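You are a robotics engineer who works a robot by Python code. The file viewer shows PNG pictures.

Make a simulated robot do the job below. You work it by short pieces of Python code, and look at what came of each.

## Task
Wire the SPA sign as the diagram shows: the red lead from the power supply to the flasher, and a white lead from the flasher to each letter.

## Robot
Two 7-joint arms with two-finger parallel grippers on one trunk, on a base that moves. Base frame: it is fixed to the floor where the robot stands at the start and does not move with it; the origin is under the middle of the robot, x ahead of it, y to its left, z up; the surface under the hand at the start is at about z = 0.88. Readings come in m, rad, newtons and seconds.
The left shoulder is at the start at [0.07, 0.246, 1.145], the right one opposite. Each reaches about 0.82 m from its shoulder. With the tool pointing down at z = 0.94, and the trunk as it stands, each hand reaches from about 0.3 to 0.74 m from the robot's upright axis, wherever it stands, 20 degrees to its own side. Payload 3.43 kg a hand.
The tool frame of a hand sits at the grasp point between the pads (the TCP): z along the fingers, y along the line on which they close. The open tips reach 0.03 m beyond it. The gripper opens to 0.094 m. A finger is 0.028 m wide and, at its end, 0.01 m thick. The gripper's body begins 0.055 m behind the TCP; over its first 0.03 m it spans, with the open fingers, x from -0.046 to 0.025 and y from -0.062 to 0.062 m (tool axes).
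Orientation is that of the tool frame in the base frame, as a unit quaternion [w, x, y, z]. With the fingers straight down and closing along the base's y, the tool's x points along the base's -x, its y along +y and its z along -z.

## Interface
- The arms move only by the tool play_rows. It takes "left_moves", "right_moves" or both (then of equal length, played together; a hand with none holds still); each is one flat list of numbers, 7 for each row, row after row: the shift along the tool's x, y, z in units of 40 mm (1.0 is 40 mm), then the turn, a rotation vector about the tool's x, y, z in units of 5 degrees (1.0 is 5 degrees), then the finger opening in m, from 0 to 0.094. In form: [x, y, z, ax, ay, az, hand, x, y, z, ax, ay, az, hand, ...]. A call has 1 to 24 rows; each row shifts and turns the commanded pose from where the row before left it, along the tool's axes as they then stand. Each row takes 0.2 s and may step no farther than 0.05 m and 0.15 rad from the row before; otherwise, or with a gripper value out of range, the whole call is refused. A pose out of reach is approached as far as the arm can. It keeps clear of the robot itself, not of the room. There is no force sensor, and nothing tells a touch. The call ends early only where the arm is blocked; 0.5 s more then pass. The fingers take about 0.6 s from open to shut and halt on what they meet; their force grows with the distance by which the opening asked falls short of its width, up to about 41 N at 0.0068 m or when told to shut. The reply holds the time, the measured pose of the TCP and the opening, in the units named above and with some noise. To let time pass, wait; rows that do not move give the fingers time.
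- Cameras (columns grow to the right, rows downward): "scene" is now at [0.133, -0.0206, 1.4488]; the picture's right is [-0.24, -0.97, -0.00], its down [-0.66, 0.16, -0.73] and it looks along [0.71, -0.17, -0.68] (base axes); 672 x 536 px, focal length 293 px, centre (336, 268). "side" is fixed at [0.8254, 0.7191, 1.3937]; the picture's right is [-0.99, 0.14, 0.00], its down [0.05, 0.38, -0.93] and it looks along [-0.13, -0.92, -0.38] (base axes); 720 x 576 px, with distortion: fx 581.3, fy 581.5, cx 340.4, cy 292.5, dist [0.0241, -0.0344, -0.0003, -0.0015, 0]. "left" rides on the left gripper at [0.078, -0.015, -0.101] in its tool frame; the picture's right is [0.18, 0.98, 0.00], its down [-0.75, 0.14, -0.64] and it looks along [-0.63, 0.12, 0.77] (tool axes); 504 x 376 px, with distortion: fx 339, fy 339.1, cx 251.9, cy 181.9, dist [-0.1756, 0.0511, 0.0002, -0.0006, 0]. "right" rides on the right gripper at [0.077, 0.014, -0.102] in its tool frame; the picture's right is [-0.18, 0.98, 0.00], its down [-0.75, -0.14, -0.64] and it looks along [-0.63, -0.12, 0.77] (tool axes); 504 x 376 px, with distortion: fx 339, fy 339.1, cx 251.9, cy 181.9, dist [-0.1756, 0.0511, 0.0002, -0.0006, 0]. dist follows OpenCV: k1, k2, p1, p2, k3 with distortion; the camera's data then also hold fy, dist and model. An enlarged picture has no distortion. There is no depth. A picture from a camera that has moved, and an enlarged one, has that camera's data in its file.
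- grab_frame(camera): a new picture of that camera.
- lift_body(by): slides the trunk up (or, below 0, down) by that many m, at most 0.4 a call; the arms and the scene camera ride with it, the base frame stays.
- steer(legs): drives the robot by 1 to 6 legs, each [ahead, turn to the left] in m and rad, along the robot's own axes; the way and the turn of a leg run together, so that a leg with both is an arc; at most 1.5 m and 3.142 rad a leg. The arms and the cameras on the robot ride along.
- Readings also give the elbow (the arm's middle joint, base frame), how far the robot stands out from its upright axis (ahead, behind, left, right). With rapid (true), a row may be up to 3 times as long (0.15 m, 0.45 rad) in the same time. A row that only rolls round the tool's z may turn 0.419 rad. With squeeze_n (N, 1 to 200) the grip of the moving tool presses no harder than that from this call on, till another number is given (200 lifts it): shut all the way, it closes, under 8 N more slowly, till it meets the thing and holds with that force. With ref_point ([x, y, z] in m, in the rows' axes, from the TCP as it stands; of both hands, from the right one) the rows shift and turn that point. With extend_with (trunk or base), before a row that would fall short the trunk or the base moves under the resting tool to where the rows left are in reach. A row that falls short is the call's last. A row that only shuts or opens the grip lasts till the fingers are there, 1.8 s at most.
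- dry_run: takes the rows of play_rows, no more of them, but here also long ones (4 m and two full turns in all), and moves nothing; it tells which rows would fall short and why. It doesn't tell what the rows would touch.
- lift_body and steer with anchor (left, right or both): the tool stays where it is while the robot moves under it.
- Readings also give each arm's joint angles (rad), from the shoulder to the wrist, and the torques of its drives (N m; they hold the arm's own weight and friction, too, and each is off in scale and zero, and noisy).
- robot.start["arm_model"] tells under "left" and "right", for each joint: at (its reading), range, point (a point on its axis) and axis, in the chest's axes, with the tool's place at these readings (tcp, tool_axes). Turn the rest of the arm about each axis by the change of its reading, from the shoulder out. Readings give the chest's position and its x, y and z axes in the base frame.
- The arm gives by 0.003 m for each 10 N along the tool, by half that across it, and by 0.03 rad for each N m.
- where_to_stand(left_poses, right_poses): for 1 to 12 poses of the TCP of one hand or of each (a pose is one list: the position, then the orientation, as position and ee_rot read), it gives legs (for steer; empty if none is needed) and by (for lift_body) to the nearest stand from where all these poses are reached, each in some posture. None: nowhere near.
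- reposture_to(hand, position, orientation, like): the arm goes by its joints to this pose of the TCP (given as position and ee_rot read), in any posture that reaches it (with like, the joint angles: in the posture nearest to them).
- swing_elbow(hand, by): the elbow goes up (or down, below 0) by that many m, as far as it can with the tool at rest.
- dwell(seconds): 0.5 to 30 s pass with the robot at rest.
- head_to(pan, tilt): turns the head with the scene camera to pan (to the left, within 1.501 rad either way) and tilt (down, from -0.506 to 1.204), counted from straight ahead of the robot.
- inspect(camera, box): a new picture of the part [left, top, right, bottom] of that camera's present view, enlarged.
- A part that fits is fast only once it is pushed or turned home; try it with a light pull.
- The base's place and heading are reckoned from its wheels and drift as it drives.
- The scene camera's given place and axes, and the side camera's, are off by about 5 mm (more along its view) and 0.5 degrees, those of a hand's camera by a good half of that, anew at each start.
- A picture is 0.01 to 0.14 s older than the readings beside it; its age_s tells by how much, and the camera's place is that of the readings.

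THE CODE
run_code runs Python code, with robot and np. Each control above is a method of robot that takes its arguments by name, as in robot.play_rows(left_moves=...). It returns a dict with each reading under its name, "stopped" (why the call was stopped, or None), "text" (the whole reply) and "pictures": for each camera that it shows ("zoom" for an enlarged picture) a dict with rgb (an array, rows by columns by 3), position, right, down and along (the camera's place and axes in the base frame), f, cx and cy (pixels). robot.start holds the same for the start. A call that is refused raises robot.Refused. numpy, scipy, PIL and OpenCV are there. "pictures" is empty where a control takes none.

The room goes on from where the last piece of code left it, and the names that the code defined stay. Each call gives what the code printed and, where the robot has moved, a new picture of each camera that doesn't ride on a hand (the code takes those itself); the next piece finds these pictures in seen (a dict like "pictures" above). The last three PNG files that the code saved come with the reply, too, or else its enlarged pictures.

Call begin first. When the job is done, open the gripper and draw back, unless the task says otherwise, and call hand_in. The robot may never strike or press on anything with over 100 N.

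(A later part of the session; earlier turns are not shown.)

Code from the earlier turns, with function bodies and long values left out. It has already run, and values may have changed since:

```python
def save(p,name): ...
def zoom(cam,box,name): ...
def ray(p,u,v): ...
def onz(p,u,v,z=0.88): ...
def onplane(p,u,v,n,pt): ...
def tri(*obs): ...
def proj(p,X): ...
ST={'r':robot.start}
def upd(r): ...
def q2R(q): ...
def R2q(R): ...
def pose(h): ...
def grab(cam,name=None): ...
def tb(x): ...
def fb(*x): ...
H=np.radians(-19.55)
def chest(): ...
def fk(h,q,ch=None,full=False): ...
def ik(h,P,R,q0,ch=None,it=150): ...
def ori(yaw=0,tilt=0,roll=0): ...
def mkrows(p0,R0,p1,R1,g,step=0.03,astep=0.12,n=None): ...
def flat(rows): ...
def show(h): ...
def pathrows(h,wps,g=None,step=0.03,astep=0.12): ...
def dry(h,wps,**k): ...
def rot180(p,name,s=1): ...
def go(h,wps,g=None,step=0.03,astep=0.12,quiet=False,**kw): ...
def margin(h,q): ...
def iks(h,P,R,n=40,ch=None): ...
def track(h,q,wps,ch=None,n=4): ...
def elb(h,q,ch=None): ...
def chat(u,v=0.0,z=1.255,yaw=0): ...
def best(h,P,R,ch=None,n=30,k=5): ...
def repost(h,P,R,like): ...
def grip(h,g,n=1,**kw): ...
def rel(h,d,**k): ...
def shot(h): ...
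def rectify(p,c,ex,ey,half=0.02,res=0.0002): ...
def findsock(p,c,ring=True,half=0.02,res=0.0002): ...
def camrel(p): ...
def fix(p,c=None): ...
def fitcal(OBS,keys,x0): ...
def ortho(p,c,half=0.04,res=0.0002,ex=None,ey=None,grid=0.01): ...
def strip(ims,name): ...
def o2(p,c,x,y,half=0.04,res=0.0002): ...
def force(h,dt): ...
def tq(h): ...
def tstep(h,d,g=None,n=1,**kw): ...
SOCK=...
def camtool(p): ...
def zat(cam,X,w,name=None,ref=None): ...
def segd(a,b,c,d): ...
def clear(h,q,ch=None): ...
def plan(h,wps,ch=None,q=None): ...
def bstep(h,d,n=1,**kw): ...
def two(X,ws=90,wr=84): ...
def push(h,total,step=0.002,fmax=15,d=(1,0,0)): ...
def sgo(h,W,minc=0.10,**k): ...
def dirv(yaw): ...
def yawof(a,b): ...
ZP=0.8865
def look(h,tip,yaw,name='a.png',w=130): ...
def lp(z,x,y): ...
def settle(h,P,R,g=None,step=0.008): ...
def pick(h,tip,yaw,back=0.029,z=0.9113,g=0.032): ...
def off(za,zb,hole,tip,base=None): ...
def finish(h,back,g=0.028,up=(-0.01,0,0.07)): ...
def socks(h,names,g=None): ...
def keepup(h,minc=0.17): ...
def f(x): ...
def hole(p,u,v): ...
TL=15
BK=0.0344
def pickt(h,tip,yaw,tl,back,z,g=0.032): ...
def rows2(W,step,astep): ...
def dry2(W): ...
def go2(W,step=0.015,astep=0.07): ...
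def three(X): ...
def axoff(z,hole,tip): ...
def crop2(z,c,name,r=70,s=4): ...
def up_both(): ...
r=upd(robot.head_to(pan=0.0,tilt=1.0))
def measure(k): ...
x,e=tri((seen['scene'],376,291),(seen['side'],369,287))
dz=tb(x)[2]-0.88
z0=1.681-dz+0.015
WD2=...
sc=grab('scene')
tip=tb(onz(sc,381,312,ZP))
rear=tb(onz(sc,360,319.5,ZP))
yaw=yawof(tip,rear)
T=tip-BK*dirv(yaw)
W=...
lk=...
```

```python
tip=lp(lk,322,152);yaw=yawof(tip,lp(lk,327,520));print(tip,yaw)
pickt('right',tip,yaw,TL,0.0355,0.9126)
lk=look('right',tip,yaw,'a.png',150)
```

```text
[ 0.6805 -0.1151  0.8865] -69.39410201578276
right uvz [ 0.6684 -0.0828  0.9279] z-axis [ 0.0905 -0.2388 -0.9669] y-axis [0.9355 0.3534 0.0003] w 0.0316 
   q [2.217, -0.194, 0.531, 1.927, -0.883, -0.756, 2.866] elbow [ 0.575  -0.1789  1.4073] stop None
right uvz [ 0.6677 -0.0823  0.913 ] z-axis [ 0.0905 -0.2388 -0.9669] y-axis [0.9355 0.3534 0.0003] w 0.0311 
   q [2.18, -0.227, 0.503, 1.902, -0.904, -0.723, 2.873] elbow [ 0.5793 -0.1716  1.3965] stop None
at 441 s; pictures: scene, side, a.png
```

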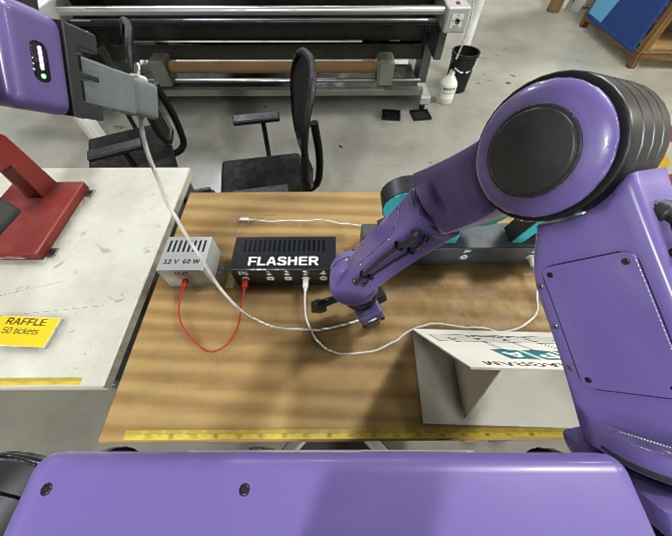

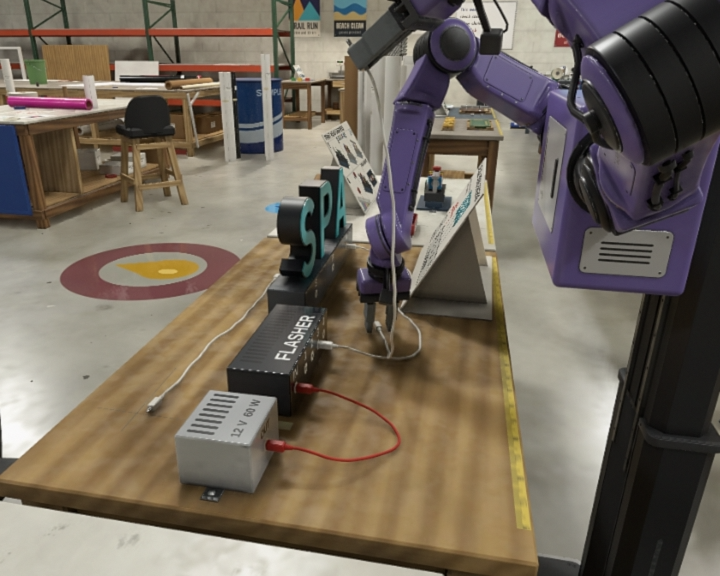

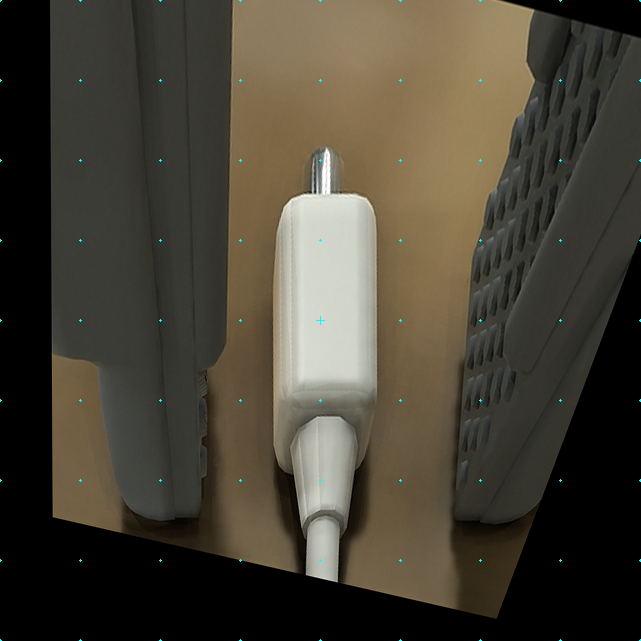

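```python
bstep('right',0.0005*dirv(yaw)+[0,0,0])
grip('right',0.018);grip('right',0.0)
rel('right',[0.01,-0.01,0.05],step=0.01)
z=robot.inspect(camera='right',box=[190,70,310,200])['pictures']['zoom'];save(z,'b.png')
W2=[(([0.68,0.16,1.35],ori(-10,42)),([0.725,-0.15,0.98],ori(-55,TL))),
    (([0.70,0.13,1.22],ori(-5,22)),([0.735,-0.34,0.98],ori(-55,TL))),
    (([0.71,0.11,1.06],ori(0,5)),([0.735,-0.43,0.98],ori(-55,TL))),
    (([0.712,0.107,0.96],ori(-0.8,0)),([0.735,-0.44,0.975],ori(-50,TL)))]
dry2(W2);plan('right',[w[1] for w in W2]);plan('left',[w[0] for w in W2]);
```

```text
right width 0.0186 None
right width 0.0107 None
right uvz [ 0.6774 -0.0927  0.9595] z-axis [ 0.0902 -0.2387 -0.9669] y-axis [0.936  0.3521 0.0004] w 0.0107 
   q [2.297, -0.117, 0.55, 1.962, -0.82, -0.815, 2.793] elbow [ 0.5637 -0.2024  1.4305] stop None
every row is in reach
err 0.0001 margin 0.29 clear {'easel': np.float64(0.174), 'letters': np.float64(0.135)} end q [ 2.5   0.78 -0.02  1.9  -1.23 -0.76  1.72] elbow [ 0.48 -0.45  1.4 ]
err 0.0 margin 0.22 clear {'easel': np.float64(0.319), 'letters': np.float64(0.266)} end q [ 1.82  0.58  0.99  1.91 -1.15 -1.28  1.61] elbow [0.59 0.38 1.3 ]
at 444 s; pictures: scene, side, b.png
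```

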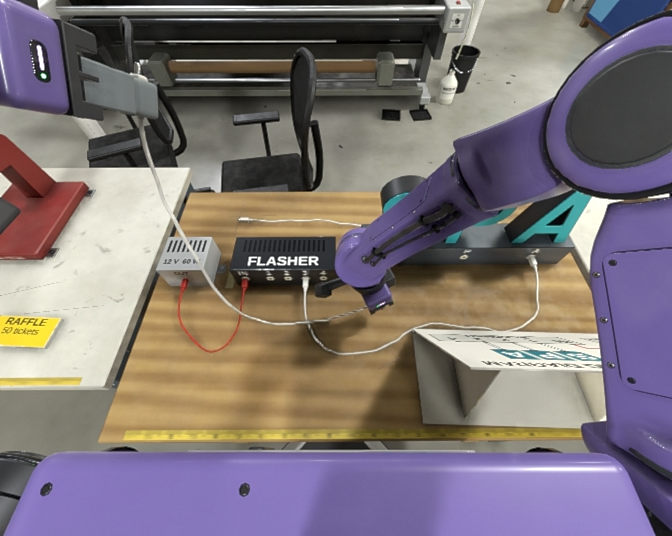

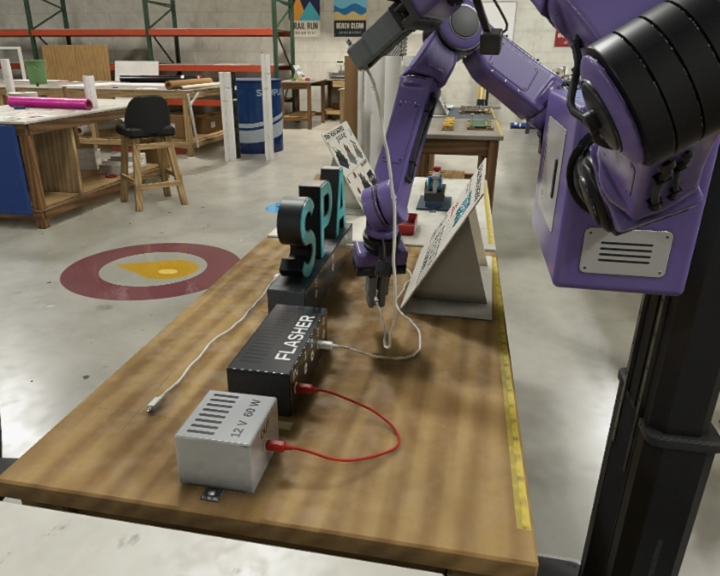

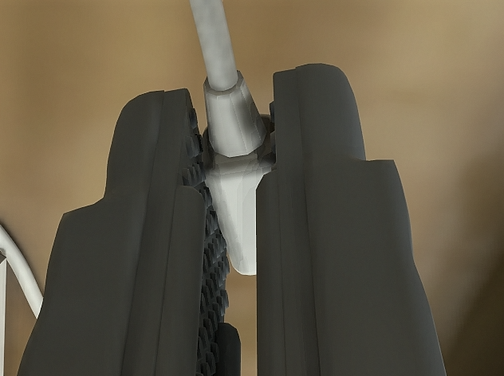

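```python
go2(W2)
settle('left',[0.7255,0.1072,0.9408],ori(-0.8))
o=socks('left',['1','4']);save(o['1'][0],'c.png')
print('tool by cam',tb(camtool(shot('left'))[0]),'reading',tb(pose('left')[0]))
zs=zat('side',[0.755,0.106,0.918],80,'a.png');crop2(zs,(365,290),'b.png')
```

```text
left uvz [0.7151 0.1058 0.9596] z-axis [ 0.0023 -0.0016 -1.    ] y-axis [ 0.0128  0.9999 -0.0016] w 0.0107 
   q [1.805, 0.586, 1.005, 1.901, -1.159, -1.293, 1.609] elbow [0.5929 0.3818 1.2984] stop None
right uvz [ 0.7355 -0.4414  0.9768] z-axis [ 0.164  -0.1972 -0.9665] y-axis [ 0.7687  0.6396 -0.0001] w 0.0107 
   q [2.506, 0.759, -0.033, 1.904, -1.211, -0.738, 1.705] elbow [ 0.4824 -0.4517  1.407 ] stop None
{'easel': np.float64(0.178), 'letters': np.float64(0.136)}
left uvz [0.725  0.1067 0.9413] z-axis [ 0.0023 -0.0016 -1.    ] y-axis [ 0.0105  0.9999 -0.0016] w 0.0107 
   q [1.763, 0.56, 0.993, 1.841, -1.183, -1.258, 1.574] elbow [0.601  0.3765 1.2918] stop None
1 [0.7611 0.144  0.925 ] 0.42 on z=.917: [0.7683 0.1475 0.917 ]
4 [0.7589 0.0218 0.9174] 0.98 on z=.917: [0.7593 0.0216 0.917 ]
tool by cam [0.727  0.1067 0.941 ] reading [0.725  0.1067 0.9414]
at 455 s; pictures: scene, side, c.png, a.png, b.png
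```

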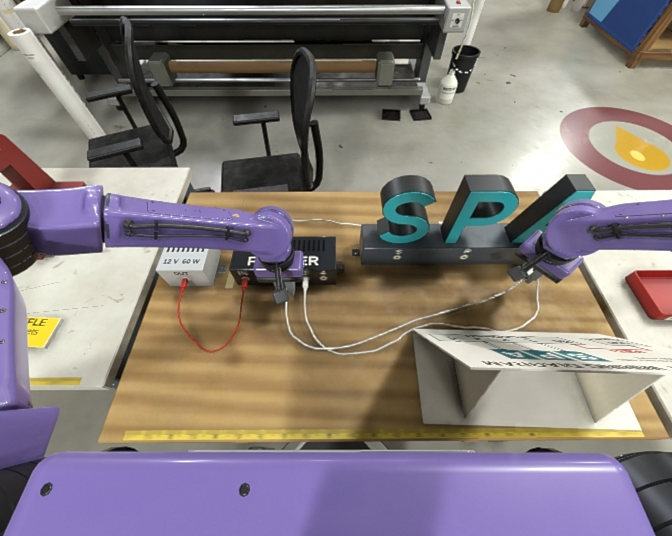

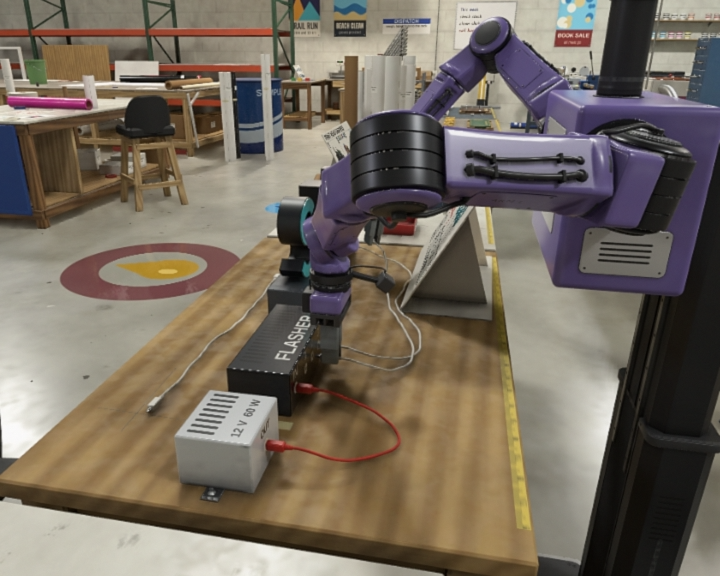

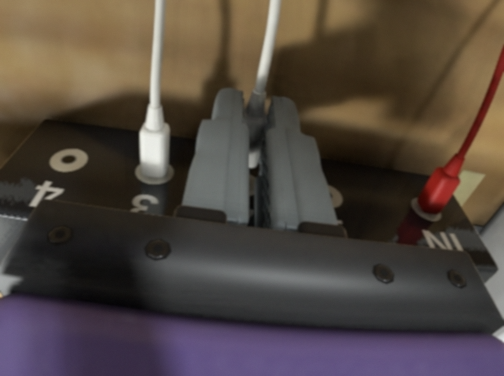

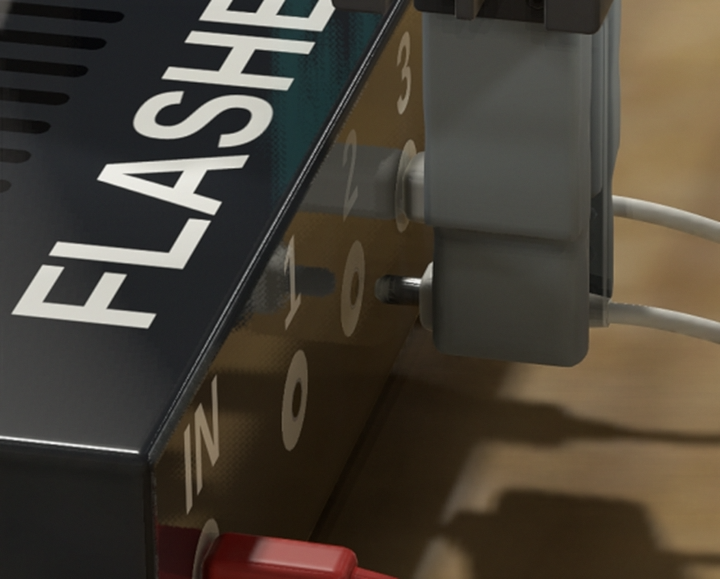

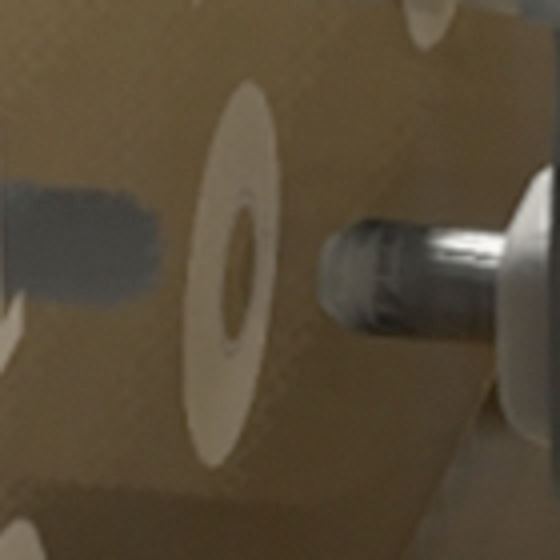

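```python
bstep('left',[0.002,0.0014,0])
sp=push('left',0.019,0.0019,fmax=22)
show('left')
zs=zat('side',[0.755,0.106,0.918],80,'a.png')
```

```text
1.9 [ 1.4 -0.3  0. ] [-0.3  0.9  0.3]
3.8 [ 3.6 -1.1  0.3] [-1.5  1.   1.3]
5.7 [ 3.3 -0.1  0.2] [-3.1  2.1  2.9]
7.6 [ 5.2 -0.1 -0.1] [-4.8  2.1  2. ]
9.5 [6.4 0.2 0.5] [-7.   2.1  1.3]
11.4 [ 7.  -0.3  1.3] [-9.9  3.1  1.7]
13.3 [ 6.9 -1.3  1.2] [-11.6   4.5   2.5]
15.2 [11.9 -1.4  1.4] [-8.1  4.   1.9]
17.1 [12.4 -1.4  1.4] [-11.8   4.6   3.7]
19.0 [11.8  0.4  1.5] [-15.7   5.    4.3]
left uvz [0.7391 0.1088 0.9426] z-axis [-0.0043  0.0013 -1.    ] y-axis [0.0085 1.     0.0013] w 0.0107 
   q [1.735, 0.543, 1.018, 1.763, -1.145, -1.286, 1.525] elbow [0.6038 0.3706 1.2836] stop None
at 461 s; pictures: scene, side, a.png
```

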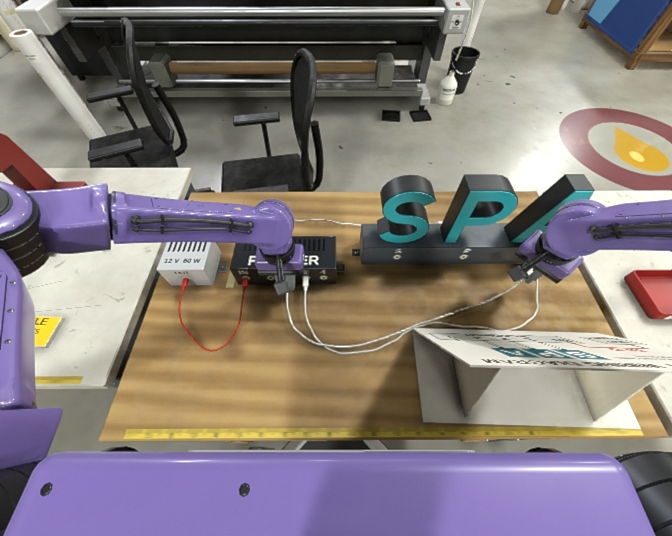

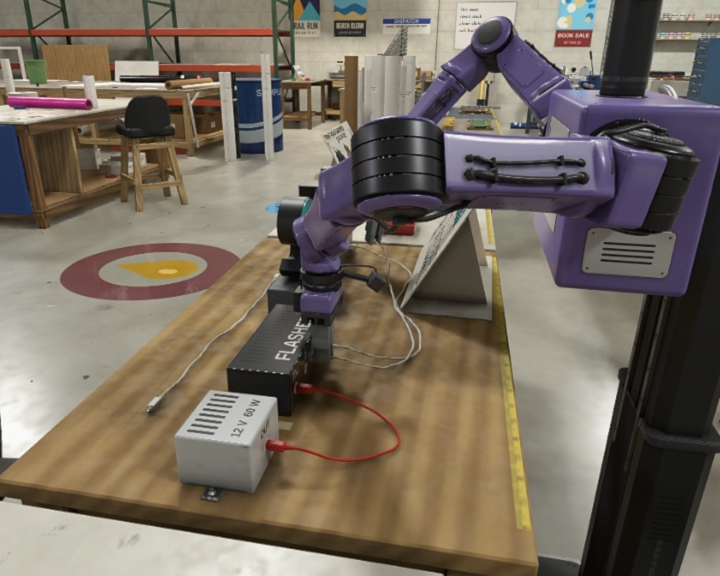

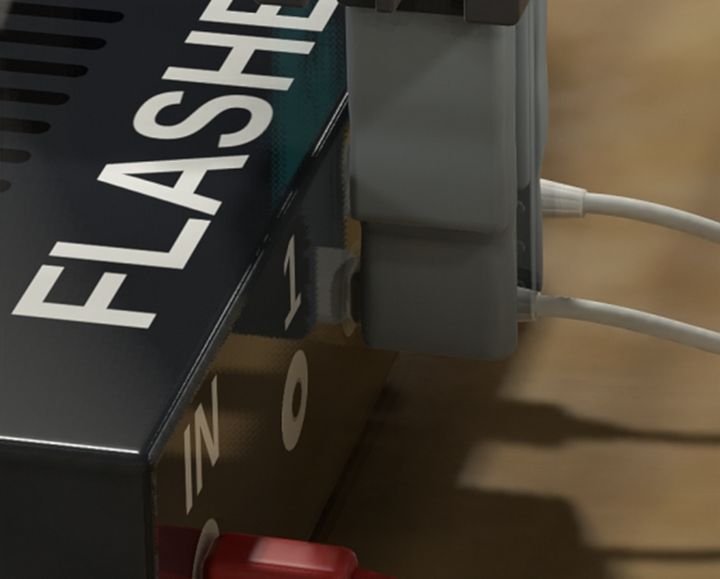

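```python
bstep('left',[0,0.0005,0.0007])
finish('left',0.0092,g=0.024)
sgo('left',[([0.71,0.05,1.10],ori(-35,10)),([0.73,-0.06,1.15],ori(-80,12,8))],g=0.094)
W=[([0.75,-0.38,0.96],ori(-20,TL)),([0.765,SOCK['P'][1],0.948],ori(-0.5,TL))]
plan('right',W)
if sgo('right',W,step=0.012,astep=0.06):
    settle('right',[SOCK['P'][0]-0.034-0.007,SOCK['P'][1]+0.0015,0.9425],ori(-0.5,TL))
    upd(robot.dwell(seconds=0.5))
zs,zl,zh=three([0.812,SOCK['P'][1],0.918])
```

```text
2.3 [-0.1  0.1  0. ] [ 4.7 -0.7 -0.1]
4.6 [-0.3  0.1 -0.1] [ 9.7 -1.5 -1.1]
6.9 [-0.3  0.1 -0.2] [14.3 -2.3 -1.5]
9.2 [-0.3  0.1 -0.3] [18.9 -3.  -3. ]
left uvz [0.7388 0.1089 0.9423] z-axis [ 0.0046 -0.0033 -1.    ] y-axis [ 0.0085  1.     -0.0032] w 0.0107 
   q [1.749, 0.553, 1.009, 1.792, -1.169, -1.271, 1.541] elbow [0.6022 0.3735 1.2878] stop None
left width 0.0237 None
left uvz [0.7287 0.1076 1.0111] z-axis [ 0.0062 -0.001  -1.    ] y-axis [ 0.0187  0.9998 -0.0009] w 0.0237 
   q [1.909, 0.607, 1.037, 1.899, -1.014, -1.382, 1.571] elbow [0.5891 0.3854 1.3248] stop None
left uvz [ 0.731  -0.0587  1.1521] z-axis [ 0.1691 -0.1822 -0.9686] y-axis [0.9744 0.179  0.1364] w 0.0939 
   q [1.885, 0.305, 1.468, 1.717, -0.953, -1.566, 0.482] elbow [0.6117 0.2999 1.344 ] stop None
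   clear {'easel': np.float64(0.277), 'letters': np.float64(0.174)}
err 0.0 margin 0.48 clear {'easel': np.float64(0.168), 'letters': np.float64(0.127)} end q [ 2.27  0.8   0.27  1.91 -1.37 -0.65  1.05] elbow [ 0.51 -0.45  1.37]
right uvz [ 0.7633 -0.3357  0.9476] z-axis [ 0.2524 -0.0055 -0.9676] y-axis [ 0.0059  1.     -0.0041] w 0.0107 
   q [2.276, 0.794, 0.257, 1.913, -1.367, -0.648, 1.037] elbow [ 0.511  -0.4498  1.3689] stop None
   clear {'easel': np.float64(0.17), 'letters': np.float64(0.128)}
right uvz [ 0.7772 -0.3344  0.9433] z-axis [ 0.2625 -0.0056 -0.9649] y-axis [ 0.0043  1.     -0.0046] w 0.0107 
   q [2.229, 0.77, 0.286, 1.861, -1.349, -0.632, 1.018] elbow [ 0.5195 -0.446   1.362 ] stop None
at 475 s; pictures: scene, side, a.png, b.png, c.png
```

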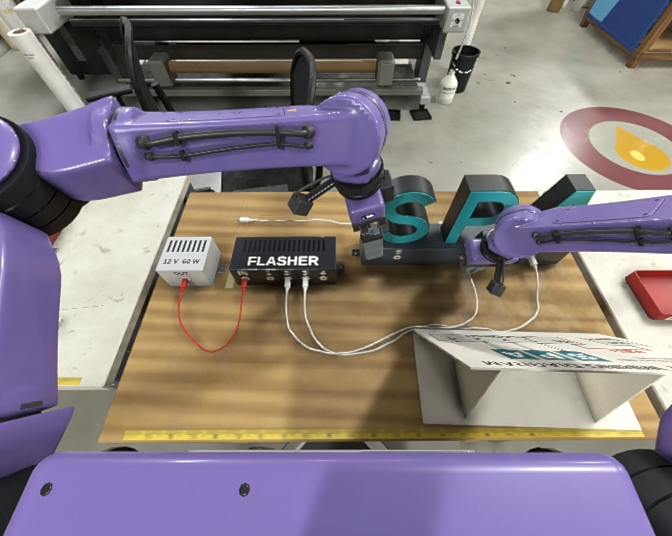

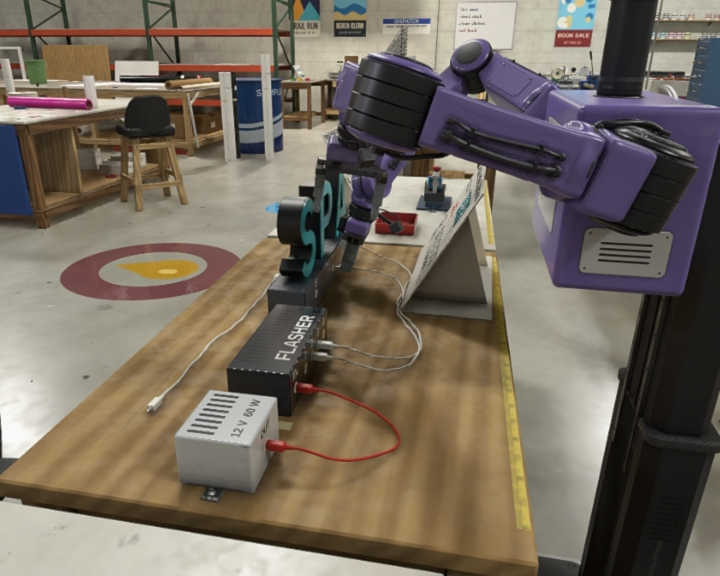

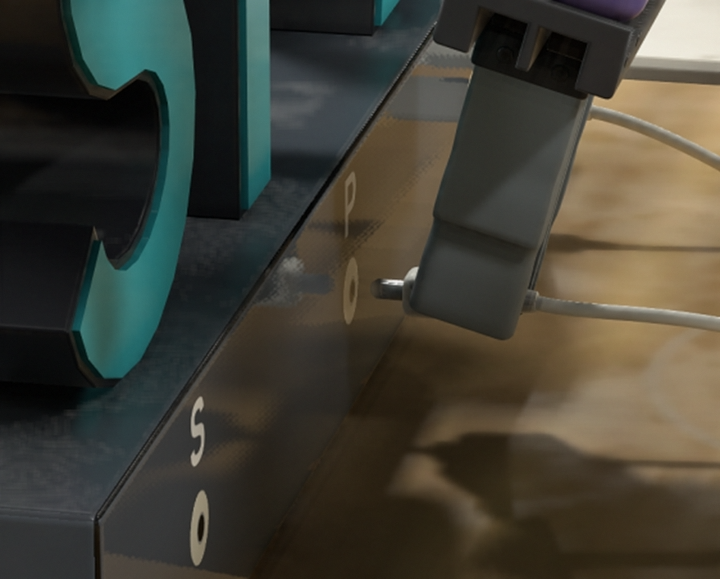

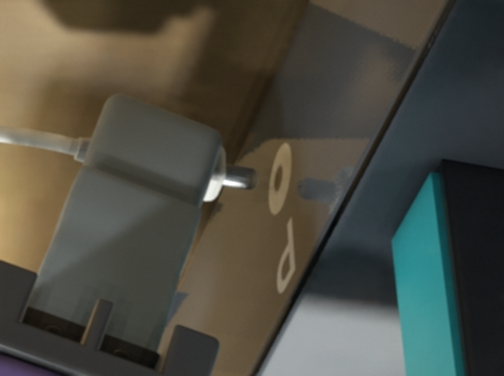

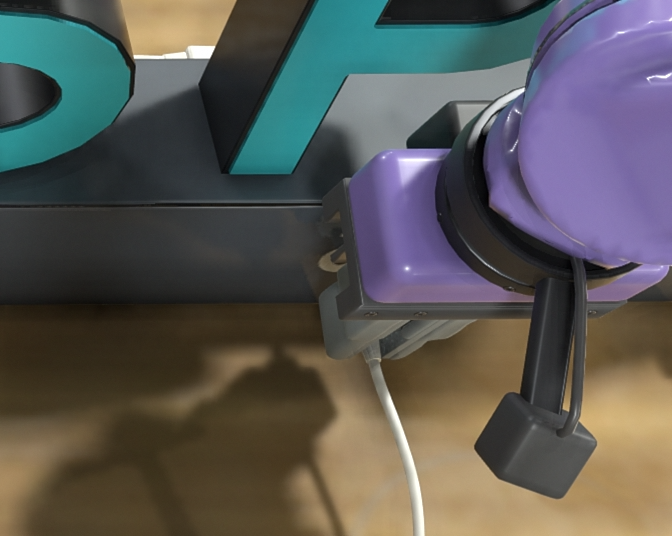

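```python
d=off(zs,zl,[(351,290),(279,178)],[(371,288),(255,179)],[(403,290),(224,175)])
bstep('right',[0.003,np.clip(d[1],-0.001,0.001),-0.0007]);upd(robot.dwell(seconds=0.5));show('right')
zs,zl,zh=three([0.812,SOCK['P'][1],0.918])
crop2(zs,(360,288),'a.png');crop2(zl,(270,180),'b.png')
```

```text
hole [ 0.8151 -0.3261  0.9234] hole-tip mm [ 5.4  1.4 -0.4] [0.0008 0.0008] [0.0005 0.0005]
axis [ 0.9993  0.0385 -0.0007]
right uvz [ 0.78   -0.3335  0.9421] z-axis [ 0.2625 -0.0056 -0.9649] y-axis [ 0.0043  1.     -0.0046] w 0.0107 
   q [2.222, 0.764, 0.293, 1.852, -1.34, -0.632, 1.014] elbow [ 0.5187 -0.4437  1.3647] stop None
at 476 s; pictures: scene, side, c.png, a.png, b.png
```

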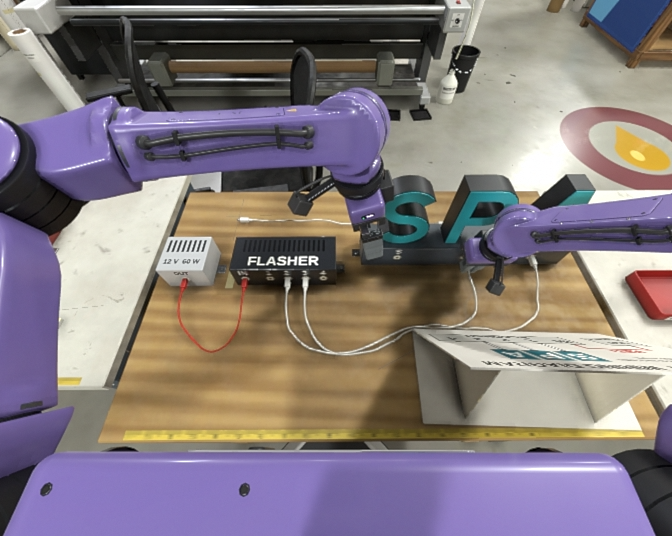

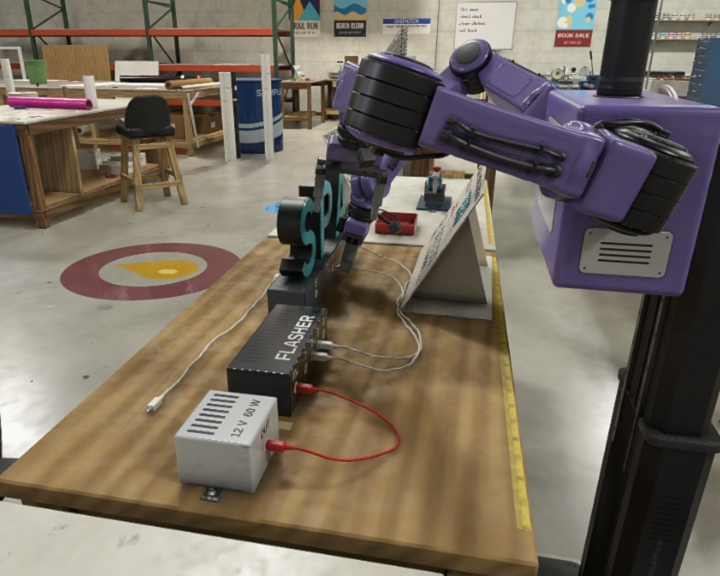

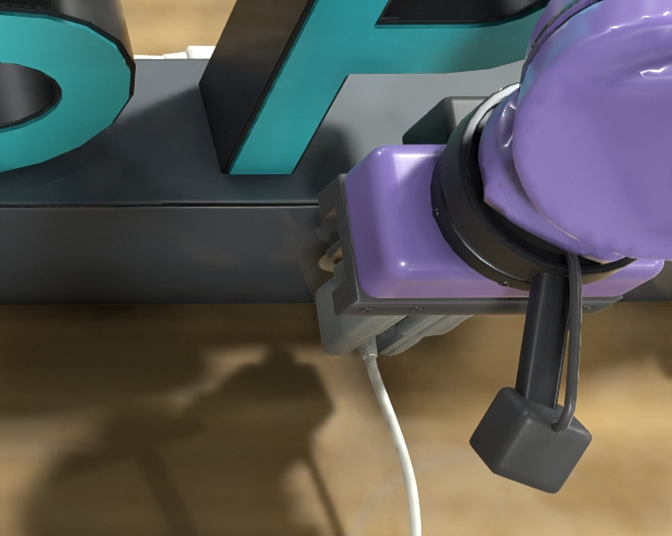

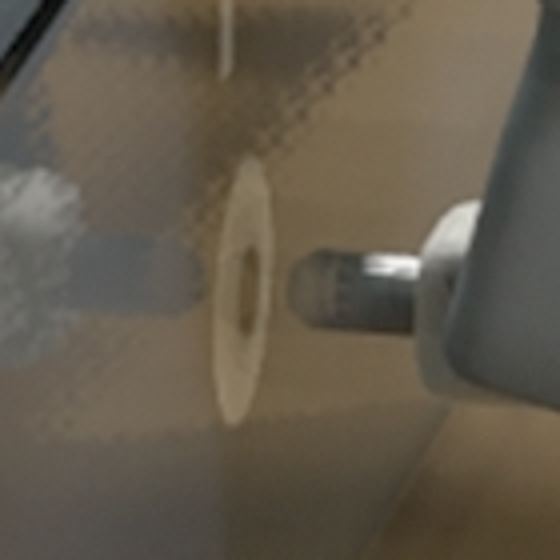

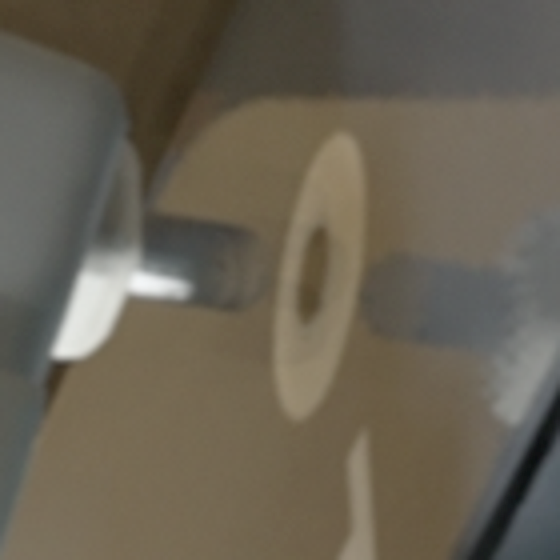

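```python
bstep('right',[0.0008,0.0001,-0.0006])
sp=push('right',0.019,0.0019,fmax=22)
show('right');print(clear('right',ST['r']['right_joint angles']))
zs,zl,zh=three([0.812,SOCK['P'][1],0.918])
```

```text
1.9 [2.3 1.2 0. ] [ 2.7  1.7 -2.9]
3.8 [3.7 0.3 0.6] [-1.2 -0.7  1.4]
5.7 [ 4.2  0.8 -0.3] [-1.5 -0.8  0.8]
7.6 [ 6.2  0.3 -0.3] [-5.5 -1.5  1.9]
9.5 [ 7.2  0.7 -0.2] [-6.5 -1.1  1.3]
11.4 [8.1 0.6 0. ] [-8.5 -0.7  1.1]
13.3 [10.8  1.6  0.7] [-5.4 -0.9  0. ]
15.2 [11.2  1.7  0.7] [-6.5 -1.8 -0.2]
17.1 [11.3  1.6  0.9] [-12.3  -0.7  -0.3]
19.0 [11.8  0.9  0.2] [-13.   -0.4  -3.5]
right uvz [ 0.7921 -0.3338  0.9415] z-axis [ 0.2505 -0.0061 -0.9681] y-axis [ 0.0079  1.     -0.0042] w 0.0107 
   q [2.171, 0.742, 0.339, 1.775, -1.246, -0.661, 0.942] elbow [ 0.5308 -0.4366  1.3595] stop None
{'easel': np.float64(0.171), 'letters': np.float64(0.102)}
at 482 s; pictures: scene, side, a.png, b.png, c.png
```

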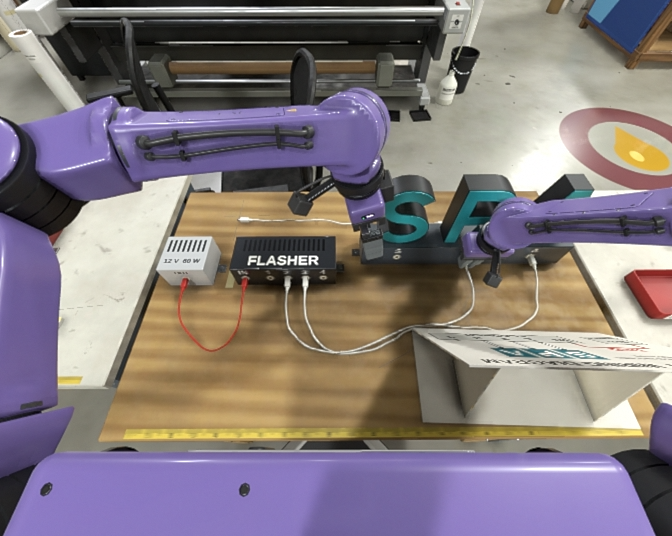

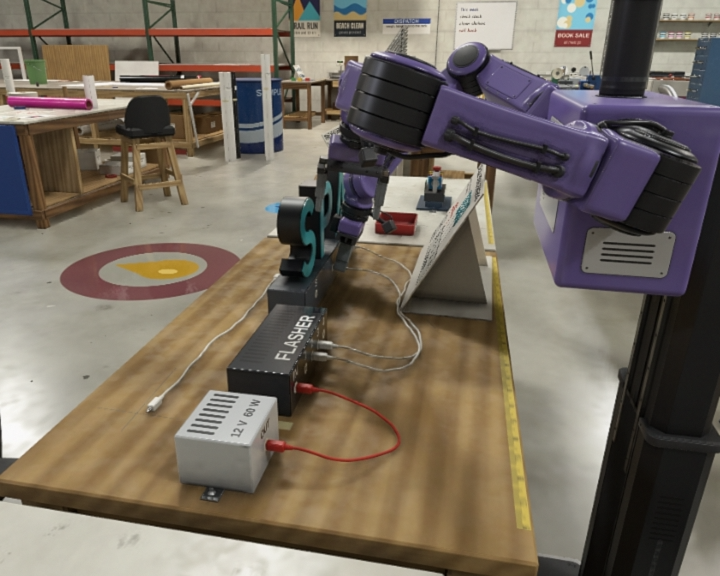

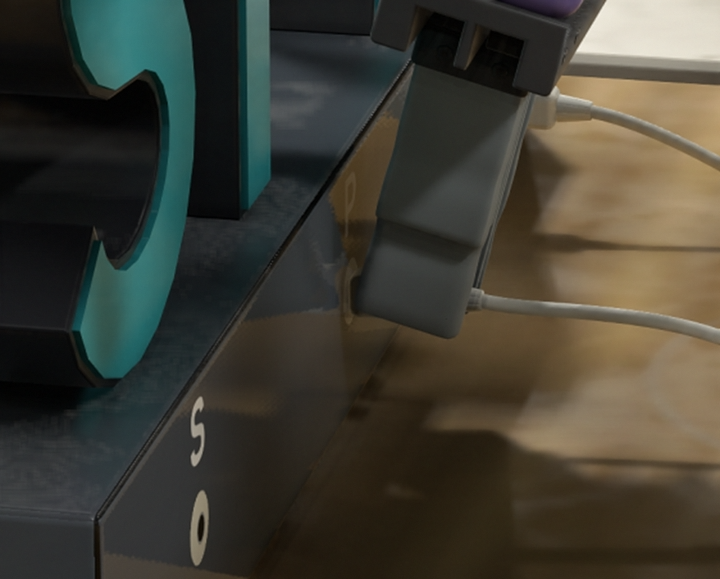

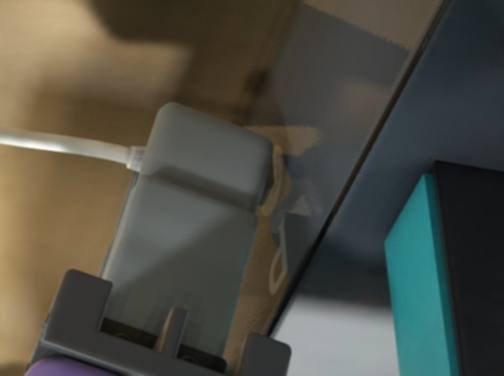

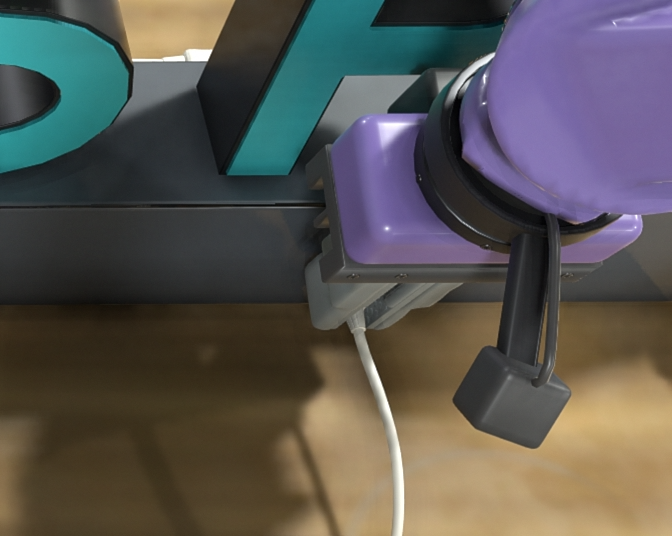

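```python
finish('right',0.0095,up=(-0.03,0,0.07))
zl=zat('left',[0.80,SOCK['P'][1],0.918],84,'b.png')
ok=sgo('left',[([0.72,0.10,1.18],ori(-25,10)),([0.735,0.40,1.28],ori(50,15))])
W=[([0.73,-0.30,1.06],ori(0,15)),([0.72,-0.15,1.18],ori(10,15)),([0.76,-0.15,1.35],ori(30,30,-10))]
dry('right',W)
if ok and sgo('right',W):
    r=upd(robot.steer(legs=[[0,np.radians(-24)]]));print(r['stopped'],tb(chest()[0]),np.degrees(r['robot x, y, heading'][2]-H))
    r=upd(robot.head_to(pan=0.42,tilt=0.95))
    tip=np.array([0.977,0.273,ZP]);yaw=90;T=tip-0.029*dirv(yaw)
    W=[([0.92,0.22,1.12],ori(65,5)),([T[0],T[1],0.955],ori(yaw))]
    plan('left',W);dry('left',W)
    if sgo('left',W,g=0.04): lk=look('left',tip,yaw)
```

```text
2.4 [ 0.   0.  -0.1] [ 5.3  0.4 -2.5]
4.8 [-0.2  0.  -0.2] [10.2 -1.4 -0.9]
7.1 [-0.3 -0.  -0.4] [14.1 -0.9 -0.7]
9.5 [-0.5  0.  -0.5] [18.8 -1.5  0.8]
right uvz [ 0.7915 -0.3338  0.941 ] z-axis [ 0.2661 -0.0057 -0.9639] y-axis [ 0.0101  0.9999 -0.0031] w 0.0107 
   q [2.187, 0.749, 0.325, 1.799, -1.295, -0.642, 0.983] elbow [ 0.5288 -0.4431  1.3583] stop None
right width 0.0277 None
right uvz [ 0.7594 -0.3321  1.0111] z-axis [ 0.2661 -0.0057 -0.9639] y-axis [ 0.0101  0.9999 -0.0031] w 0.0277 
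   q [2.494, 0.846, 0.229, 1.998, -1.225, -0.792, 0.997] elbow [ 0.4734 -0.4608  1.3962] stop None
left uvz [0.739  0.3983 1.2785] z-axis [ 0.1673  0.1975 -0.9659] y-axis [-0.763   0.6464  0.0001] w 0.0939 
   q [2.704, 1.171, 0.834, 1.798, -0.604, -2.215, 2.135] elbow [0.4199 0.5011 1.3678] stop None
   clear {'easel': np.float64(0.462), 'letters': np.float64(0.529)}
every row is in reach
right uvz [ 0.7624 -0.149   1.3503] z-axis [ 0.504   0.1183 -0.8555] y-axis [-0.4929  0.8528 -0.1724] w 0.0277 
   q [2.697, 0.724, 1.023, 1.847, -0.675, -1.475, 0.812] elbow [ 0.4481 -0.4215  1.4622] stop None
   clear {'easel': np.float64(0.187), 'letters': np.float64(0.306)}
None [ 0.268  -0.0014  1.2562] -24.968820681664965
err 0.0001 margin 0.32 clear {'easel': np.float64(0.393), 'letters': np.float64(0.272)} end q [ 1.87  1.02  0.7   1.16 -0.78 -1.3   2.33] elbow [0.69 0.34 1.29]
every row is in reach
left uvz [0.9793 0.2427 0.9562] z-axis [-0.0061  0.0018 -1.    ] y-axis [-1.      0.0014  0.0061] w 0.04 
   q [1.88, 1.005, 0.691, 1.145, -0.759, -1.3, 2.325] elbow [0.6884 0.3364 1.2856] stop None
   clear {'easel': np.float64(0.393), 'letters': np.float64(0.311)}
at 502 s; pictures: scene, side, b.png, a.png
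```

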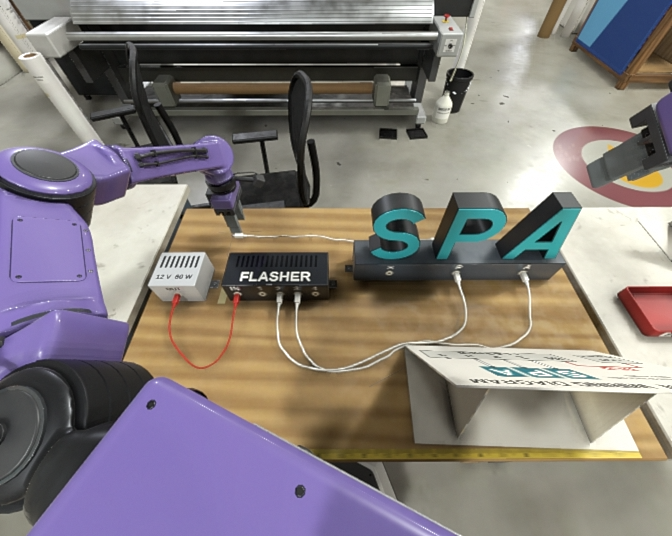

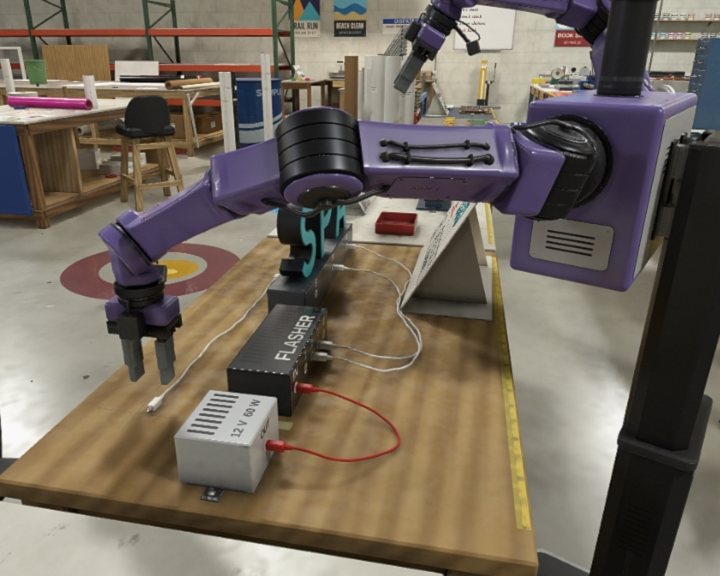

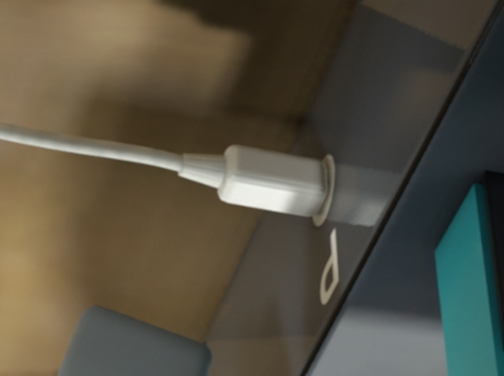

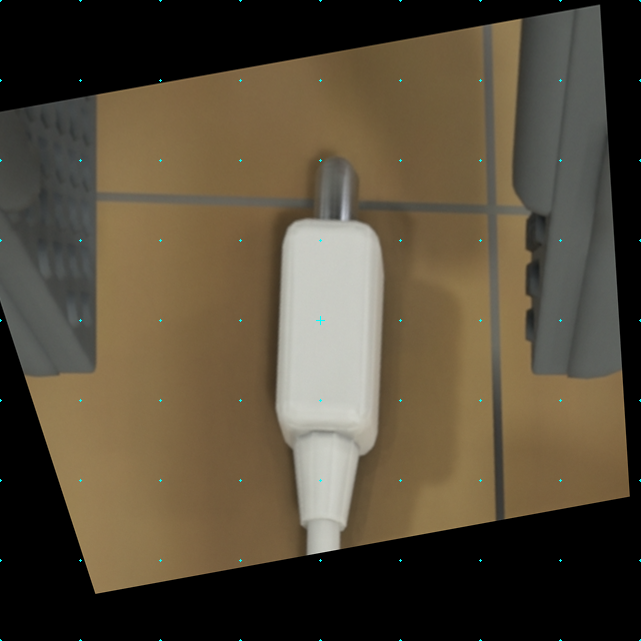

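```python
tip=lp(lk,337,156);yaw=yawof(tip,lp(lk,324,522));print(tip,yaw)
pick('left',tip,yaw,back=0.029)
lk=look('left',tip,yaw,'a.png',150)
```

```text
[0.9791 0.2735 0.8865] 87.96575919043985
left uvz [0.9786 0.2458 0.9284] z-axis [ 0.0028  0.0004 -1.    ] y-axis [-0.9994  0.0342 -0.0028] w 0.032 
   q [1.808, 0.983, 0.689, 1.114, -0.763, -1.22, 2.25] elbow [0.6948 0.3276 1.2767] stop None
left uvz [0.9767 0.2447 0.9117] z-axis [ 0.0028  0.0004 -1.    ] y-axis [-0.9994  0.0342 -0.0028] w 0.032 
   q [1.759, 0.962, 0.689, 1.084, -0.752, -1.18, 2.222] elbow [0.6942 0.3239 1.2664] stop None
at 506 s; pictures: scene, side, a.png
```

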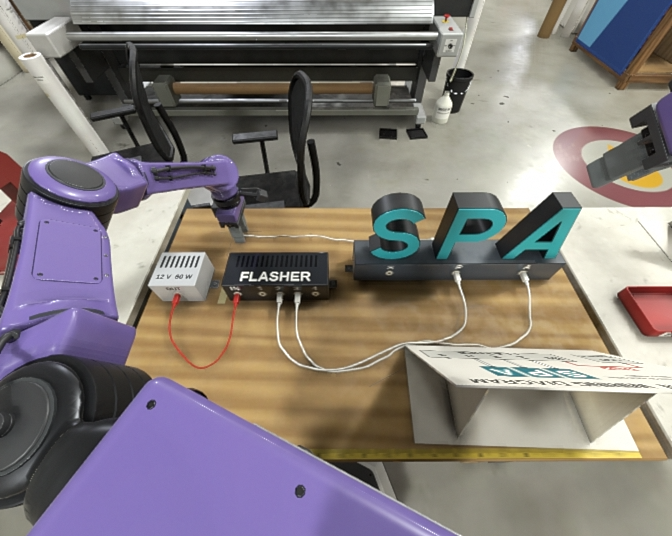

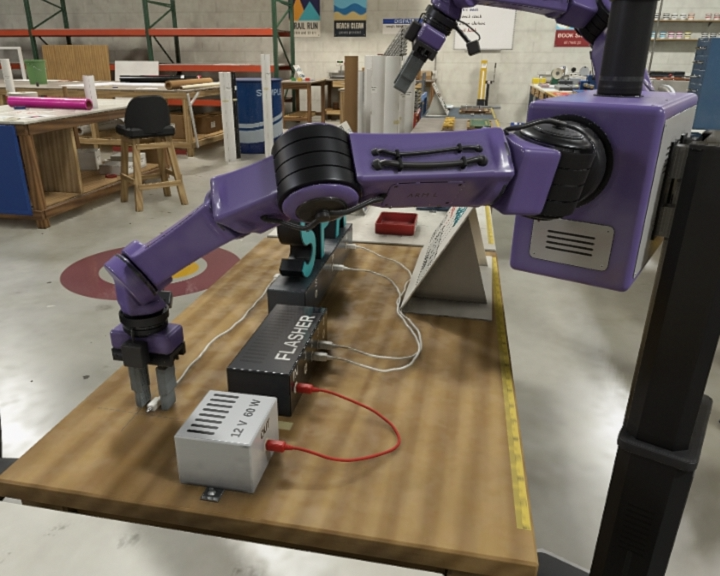

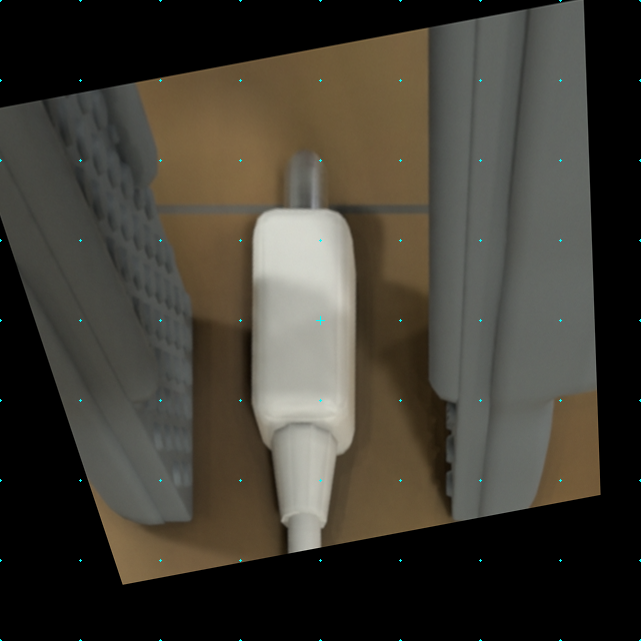

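```python
bstep('left',[-0.002,0.0003,-0.0003])
grip('left',0.017);grip('left',0.0)
rel('left',[0.0,0.0,0.05],step=0.01)
z=robot.inspect(camera='left',box=[190,70,310,200])['pictures']['zoom'];save(z,'b.png')
WL=[([1.0,0.30,1.12],ori(60,22)),([1.01,0.27,1.32],ori(25,52)),([1.01,0.20,1.45],ori(5,76)),([1.0,0.16,1.55],ori(0,92)),([0.92,0.13,1.64],ori(-5,102))]
dry('left',WL)
go('left',WL,step=0.016,astep=0.07);upd(robot.dwell(seconds=2));
```

```text
left width 0.017 None
left width 0.0106 None
left uvz [0.9749 0.2468 0.9621] z-axis [ 0.0028  0.0004 -1.    ] y-axis [-0.9994  0.0342 -0.0028] w 0.0106 
   q [1.909, 1.035, 0.686, 1.187, -0.791, -1.302, 2.313] elbow [0.685  0.3407 1.2888] stop None
every row is in reach
left uvz [0.9178 0.1306 1.6393] z-axis [ 0.9739 -0.0817  0.2117] y-axis [ 0.0852  0.9963 -0.0075] w 0.0106 
   q [2.683, 1.093, 1.271, 1.705, -2.058, -1.244, 1.346] elbow [0.6088 0.3838 1.3925] stop None
at 523 s; pictures: scene, side, b.png
```

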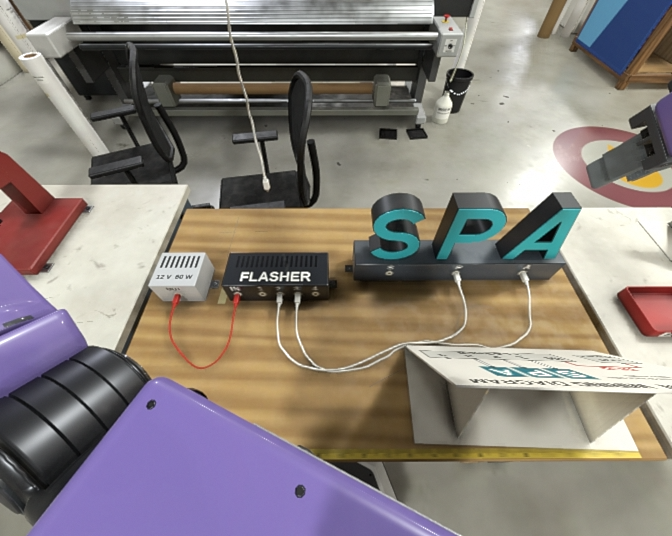

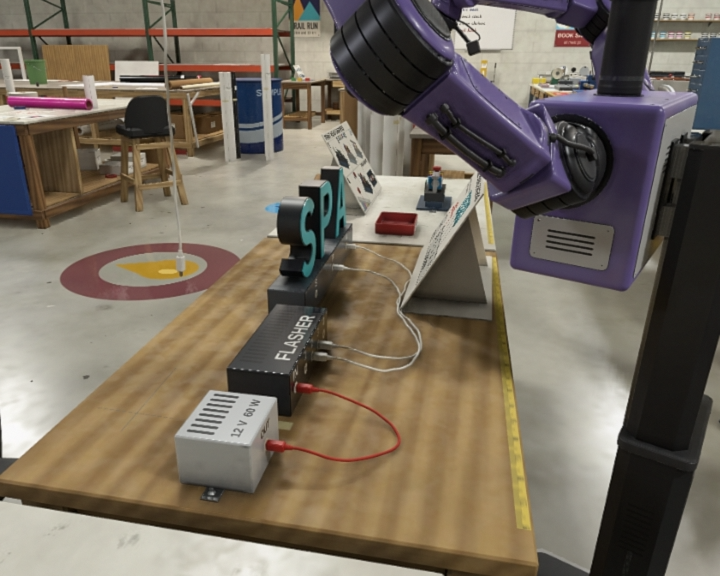

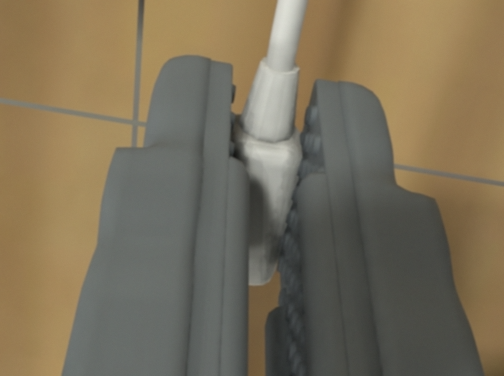

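```python
r=upd(robot.steer(legs=[[0,np.radians(24.3)]]));print(r['stopped'],tb(chest()[0]),np.degrees(r['robot x, y, heading'][2]-H))
r=upd(robot.head_to(pan=0.0,tilt=1.0))
if sgo('right',[([0.73,-0.17,1.18],ori(10,18)),([0.75,SOCK['S'][1],1.0],ori(0,20))],g=0.094):
    keepup('right',0.15);measure('S')
    sgo('right',[([0.75,-0.34,1.02],ori(0,20))]);keepup('right',0.15)
    WD=[([0.73,0.15,1.64],ori(-20,100)),([0.665,-0.10,1.56],ori(-45,88))]
    dry('left',WD);go('left',WD,step=0.012,astep=0.05);upd(robot.dwell(seconds=4))
```

```text
None [0.2685 0.0013 1.2575] -0.44622705006572727
right uvz [ 0.7487 -0.1662  0.9996] z-axis [ 0.3397  0.001  -0.9405] y-axis [-0.0026  1.      0.0001] w 0.0934 
   q [2.232, 0.555, 0.602, 2.094, -1.513, -0.873, 1.698] elbow [ 0.5518 -0.3879  1.3931] stop None
   clear {'easel': np.float64(0.162), 'letters': np.float64(0.136)}
S was [ 0.8185 -0.1668  0.917 ] now [ 0.8187 -0.1646  0.917 ] 0.94
right uvz [ 0.7534 -0.3406  1.0198] z-axis [ 0.3394  0.0029 -0.9406] y-axis [-0.0029  1.      0.0021] w 0.0934 
   q [2.527, 1.087, 0.288, 2.079, -1.428, -0.939, 1.091] elbow [ 0.4412 -0.4997  1.3595] stop None
   clear {'easel': np.float64(0.159), 'letters': np.float64(0.125)}
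every row is in reach
left uvz [ 0.6651 -0.0986  1.5582] z-axis [ 0.707  -0.7064 -0.0337] y-axis [0.7068 0.7074 0.0004] w 0.0106 
   q [2.597, 0.503, 1.557, 1.871, -1.667, -0.819, 1.489] elbow [0.4804 0.3551 1.4869] stop None
at 549 s; pictures: scene, side, c.png
```

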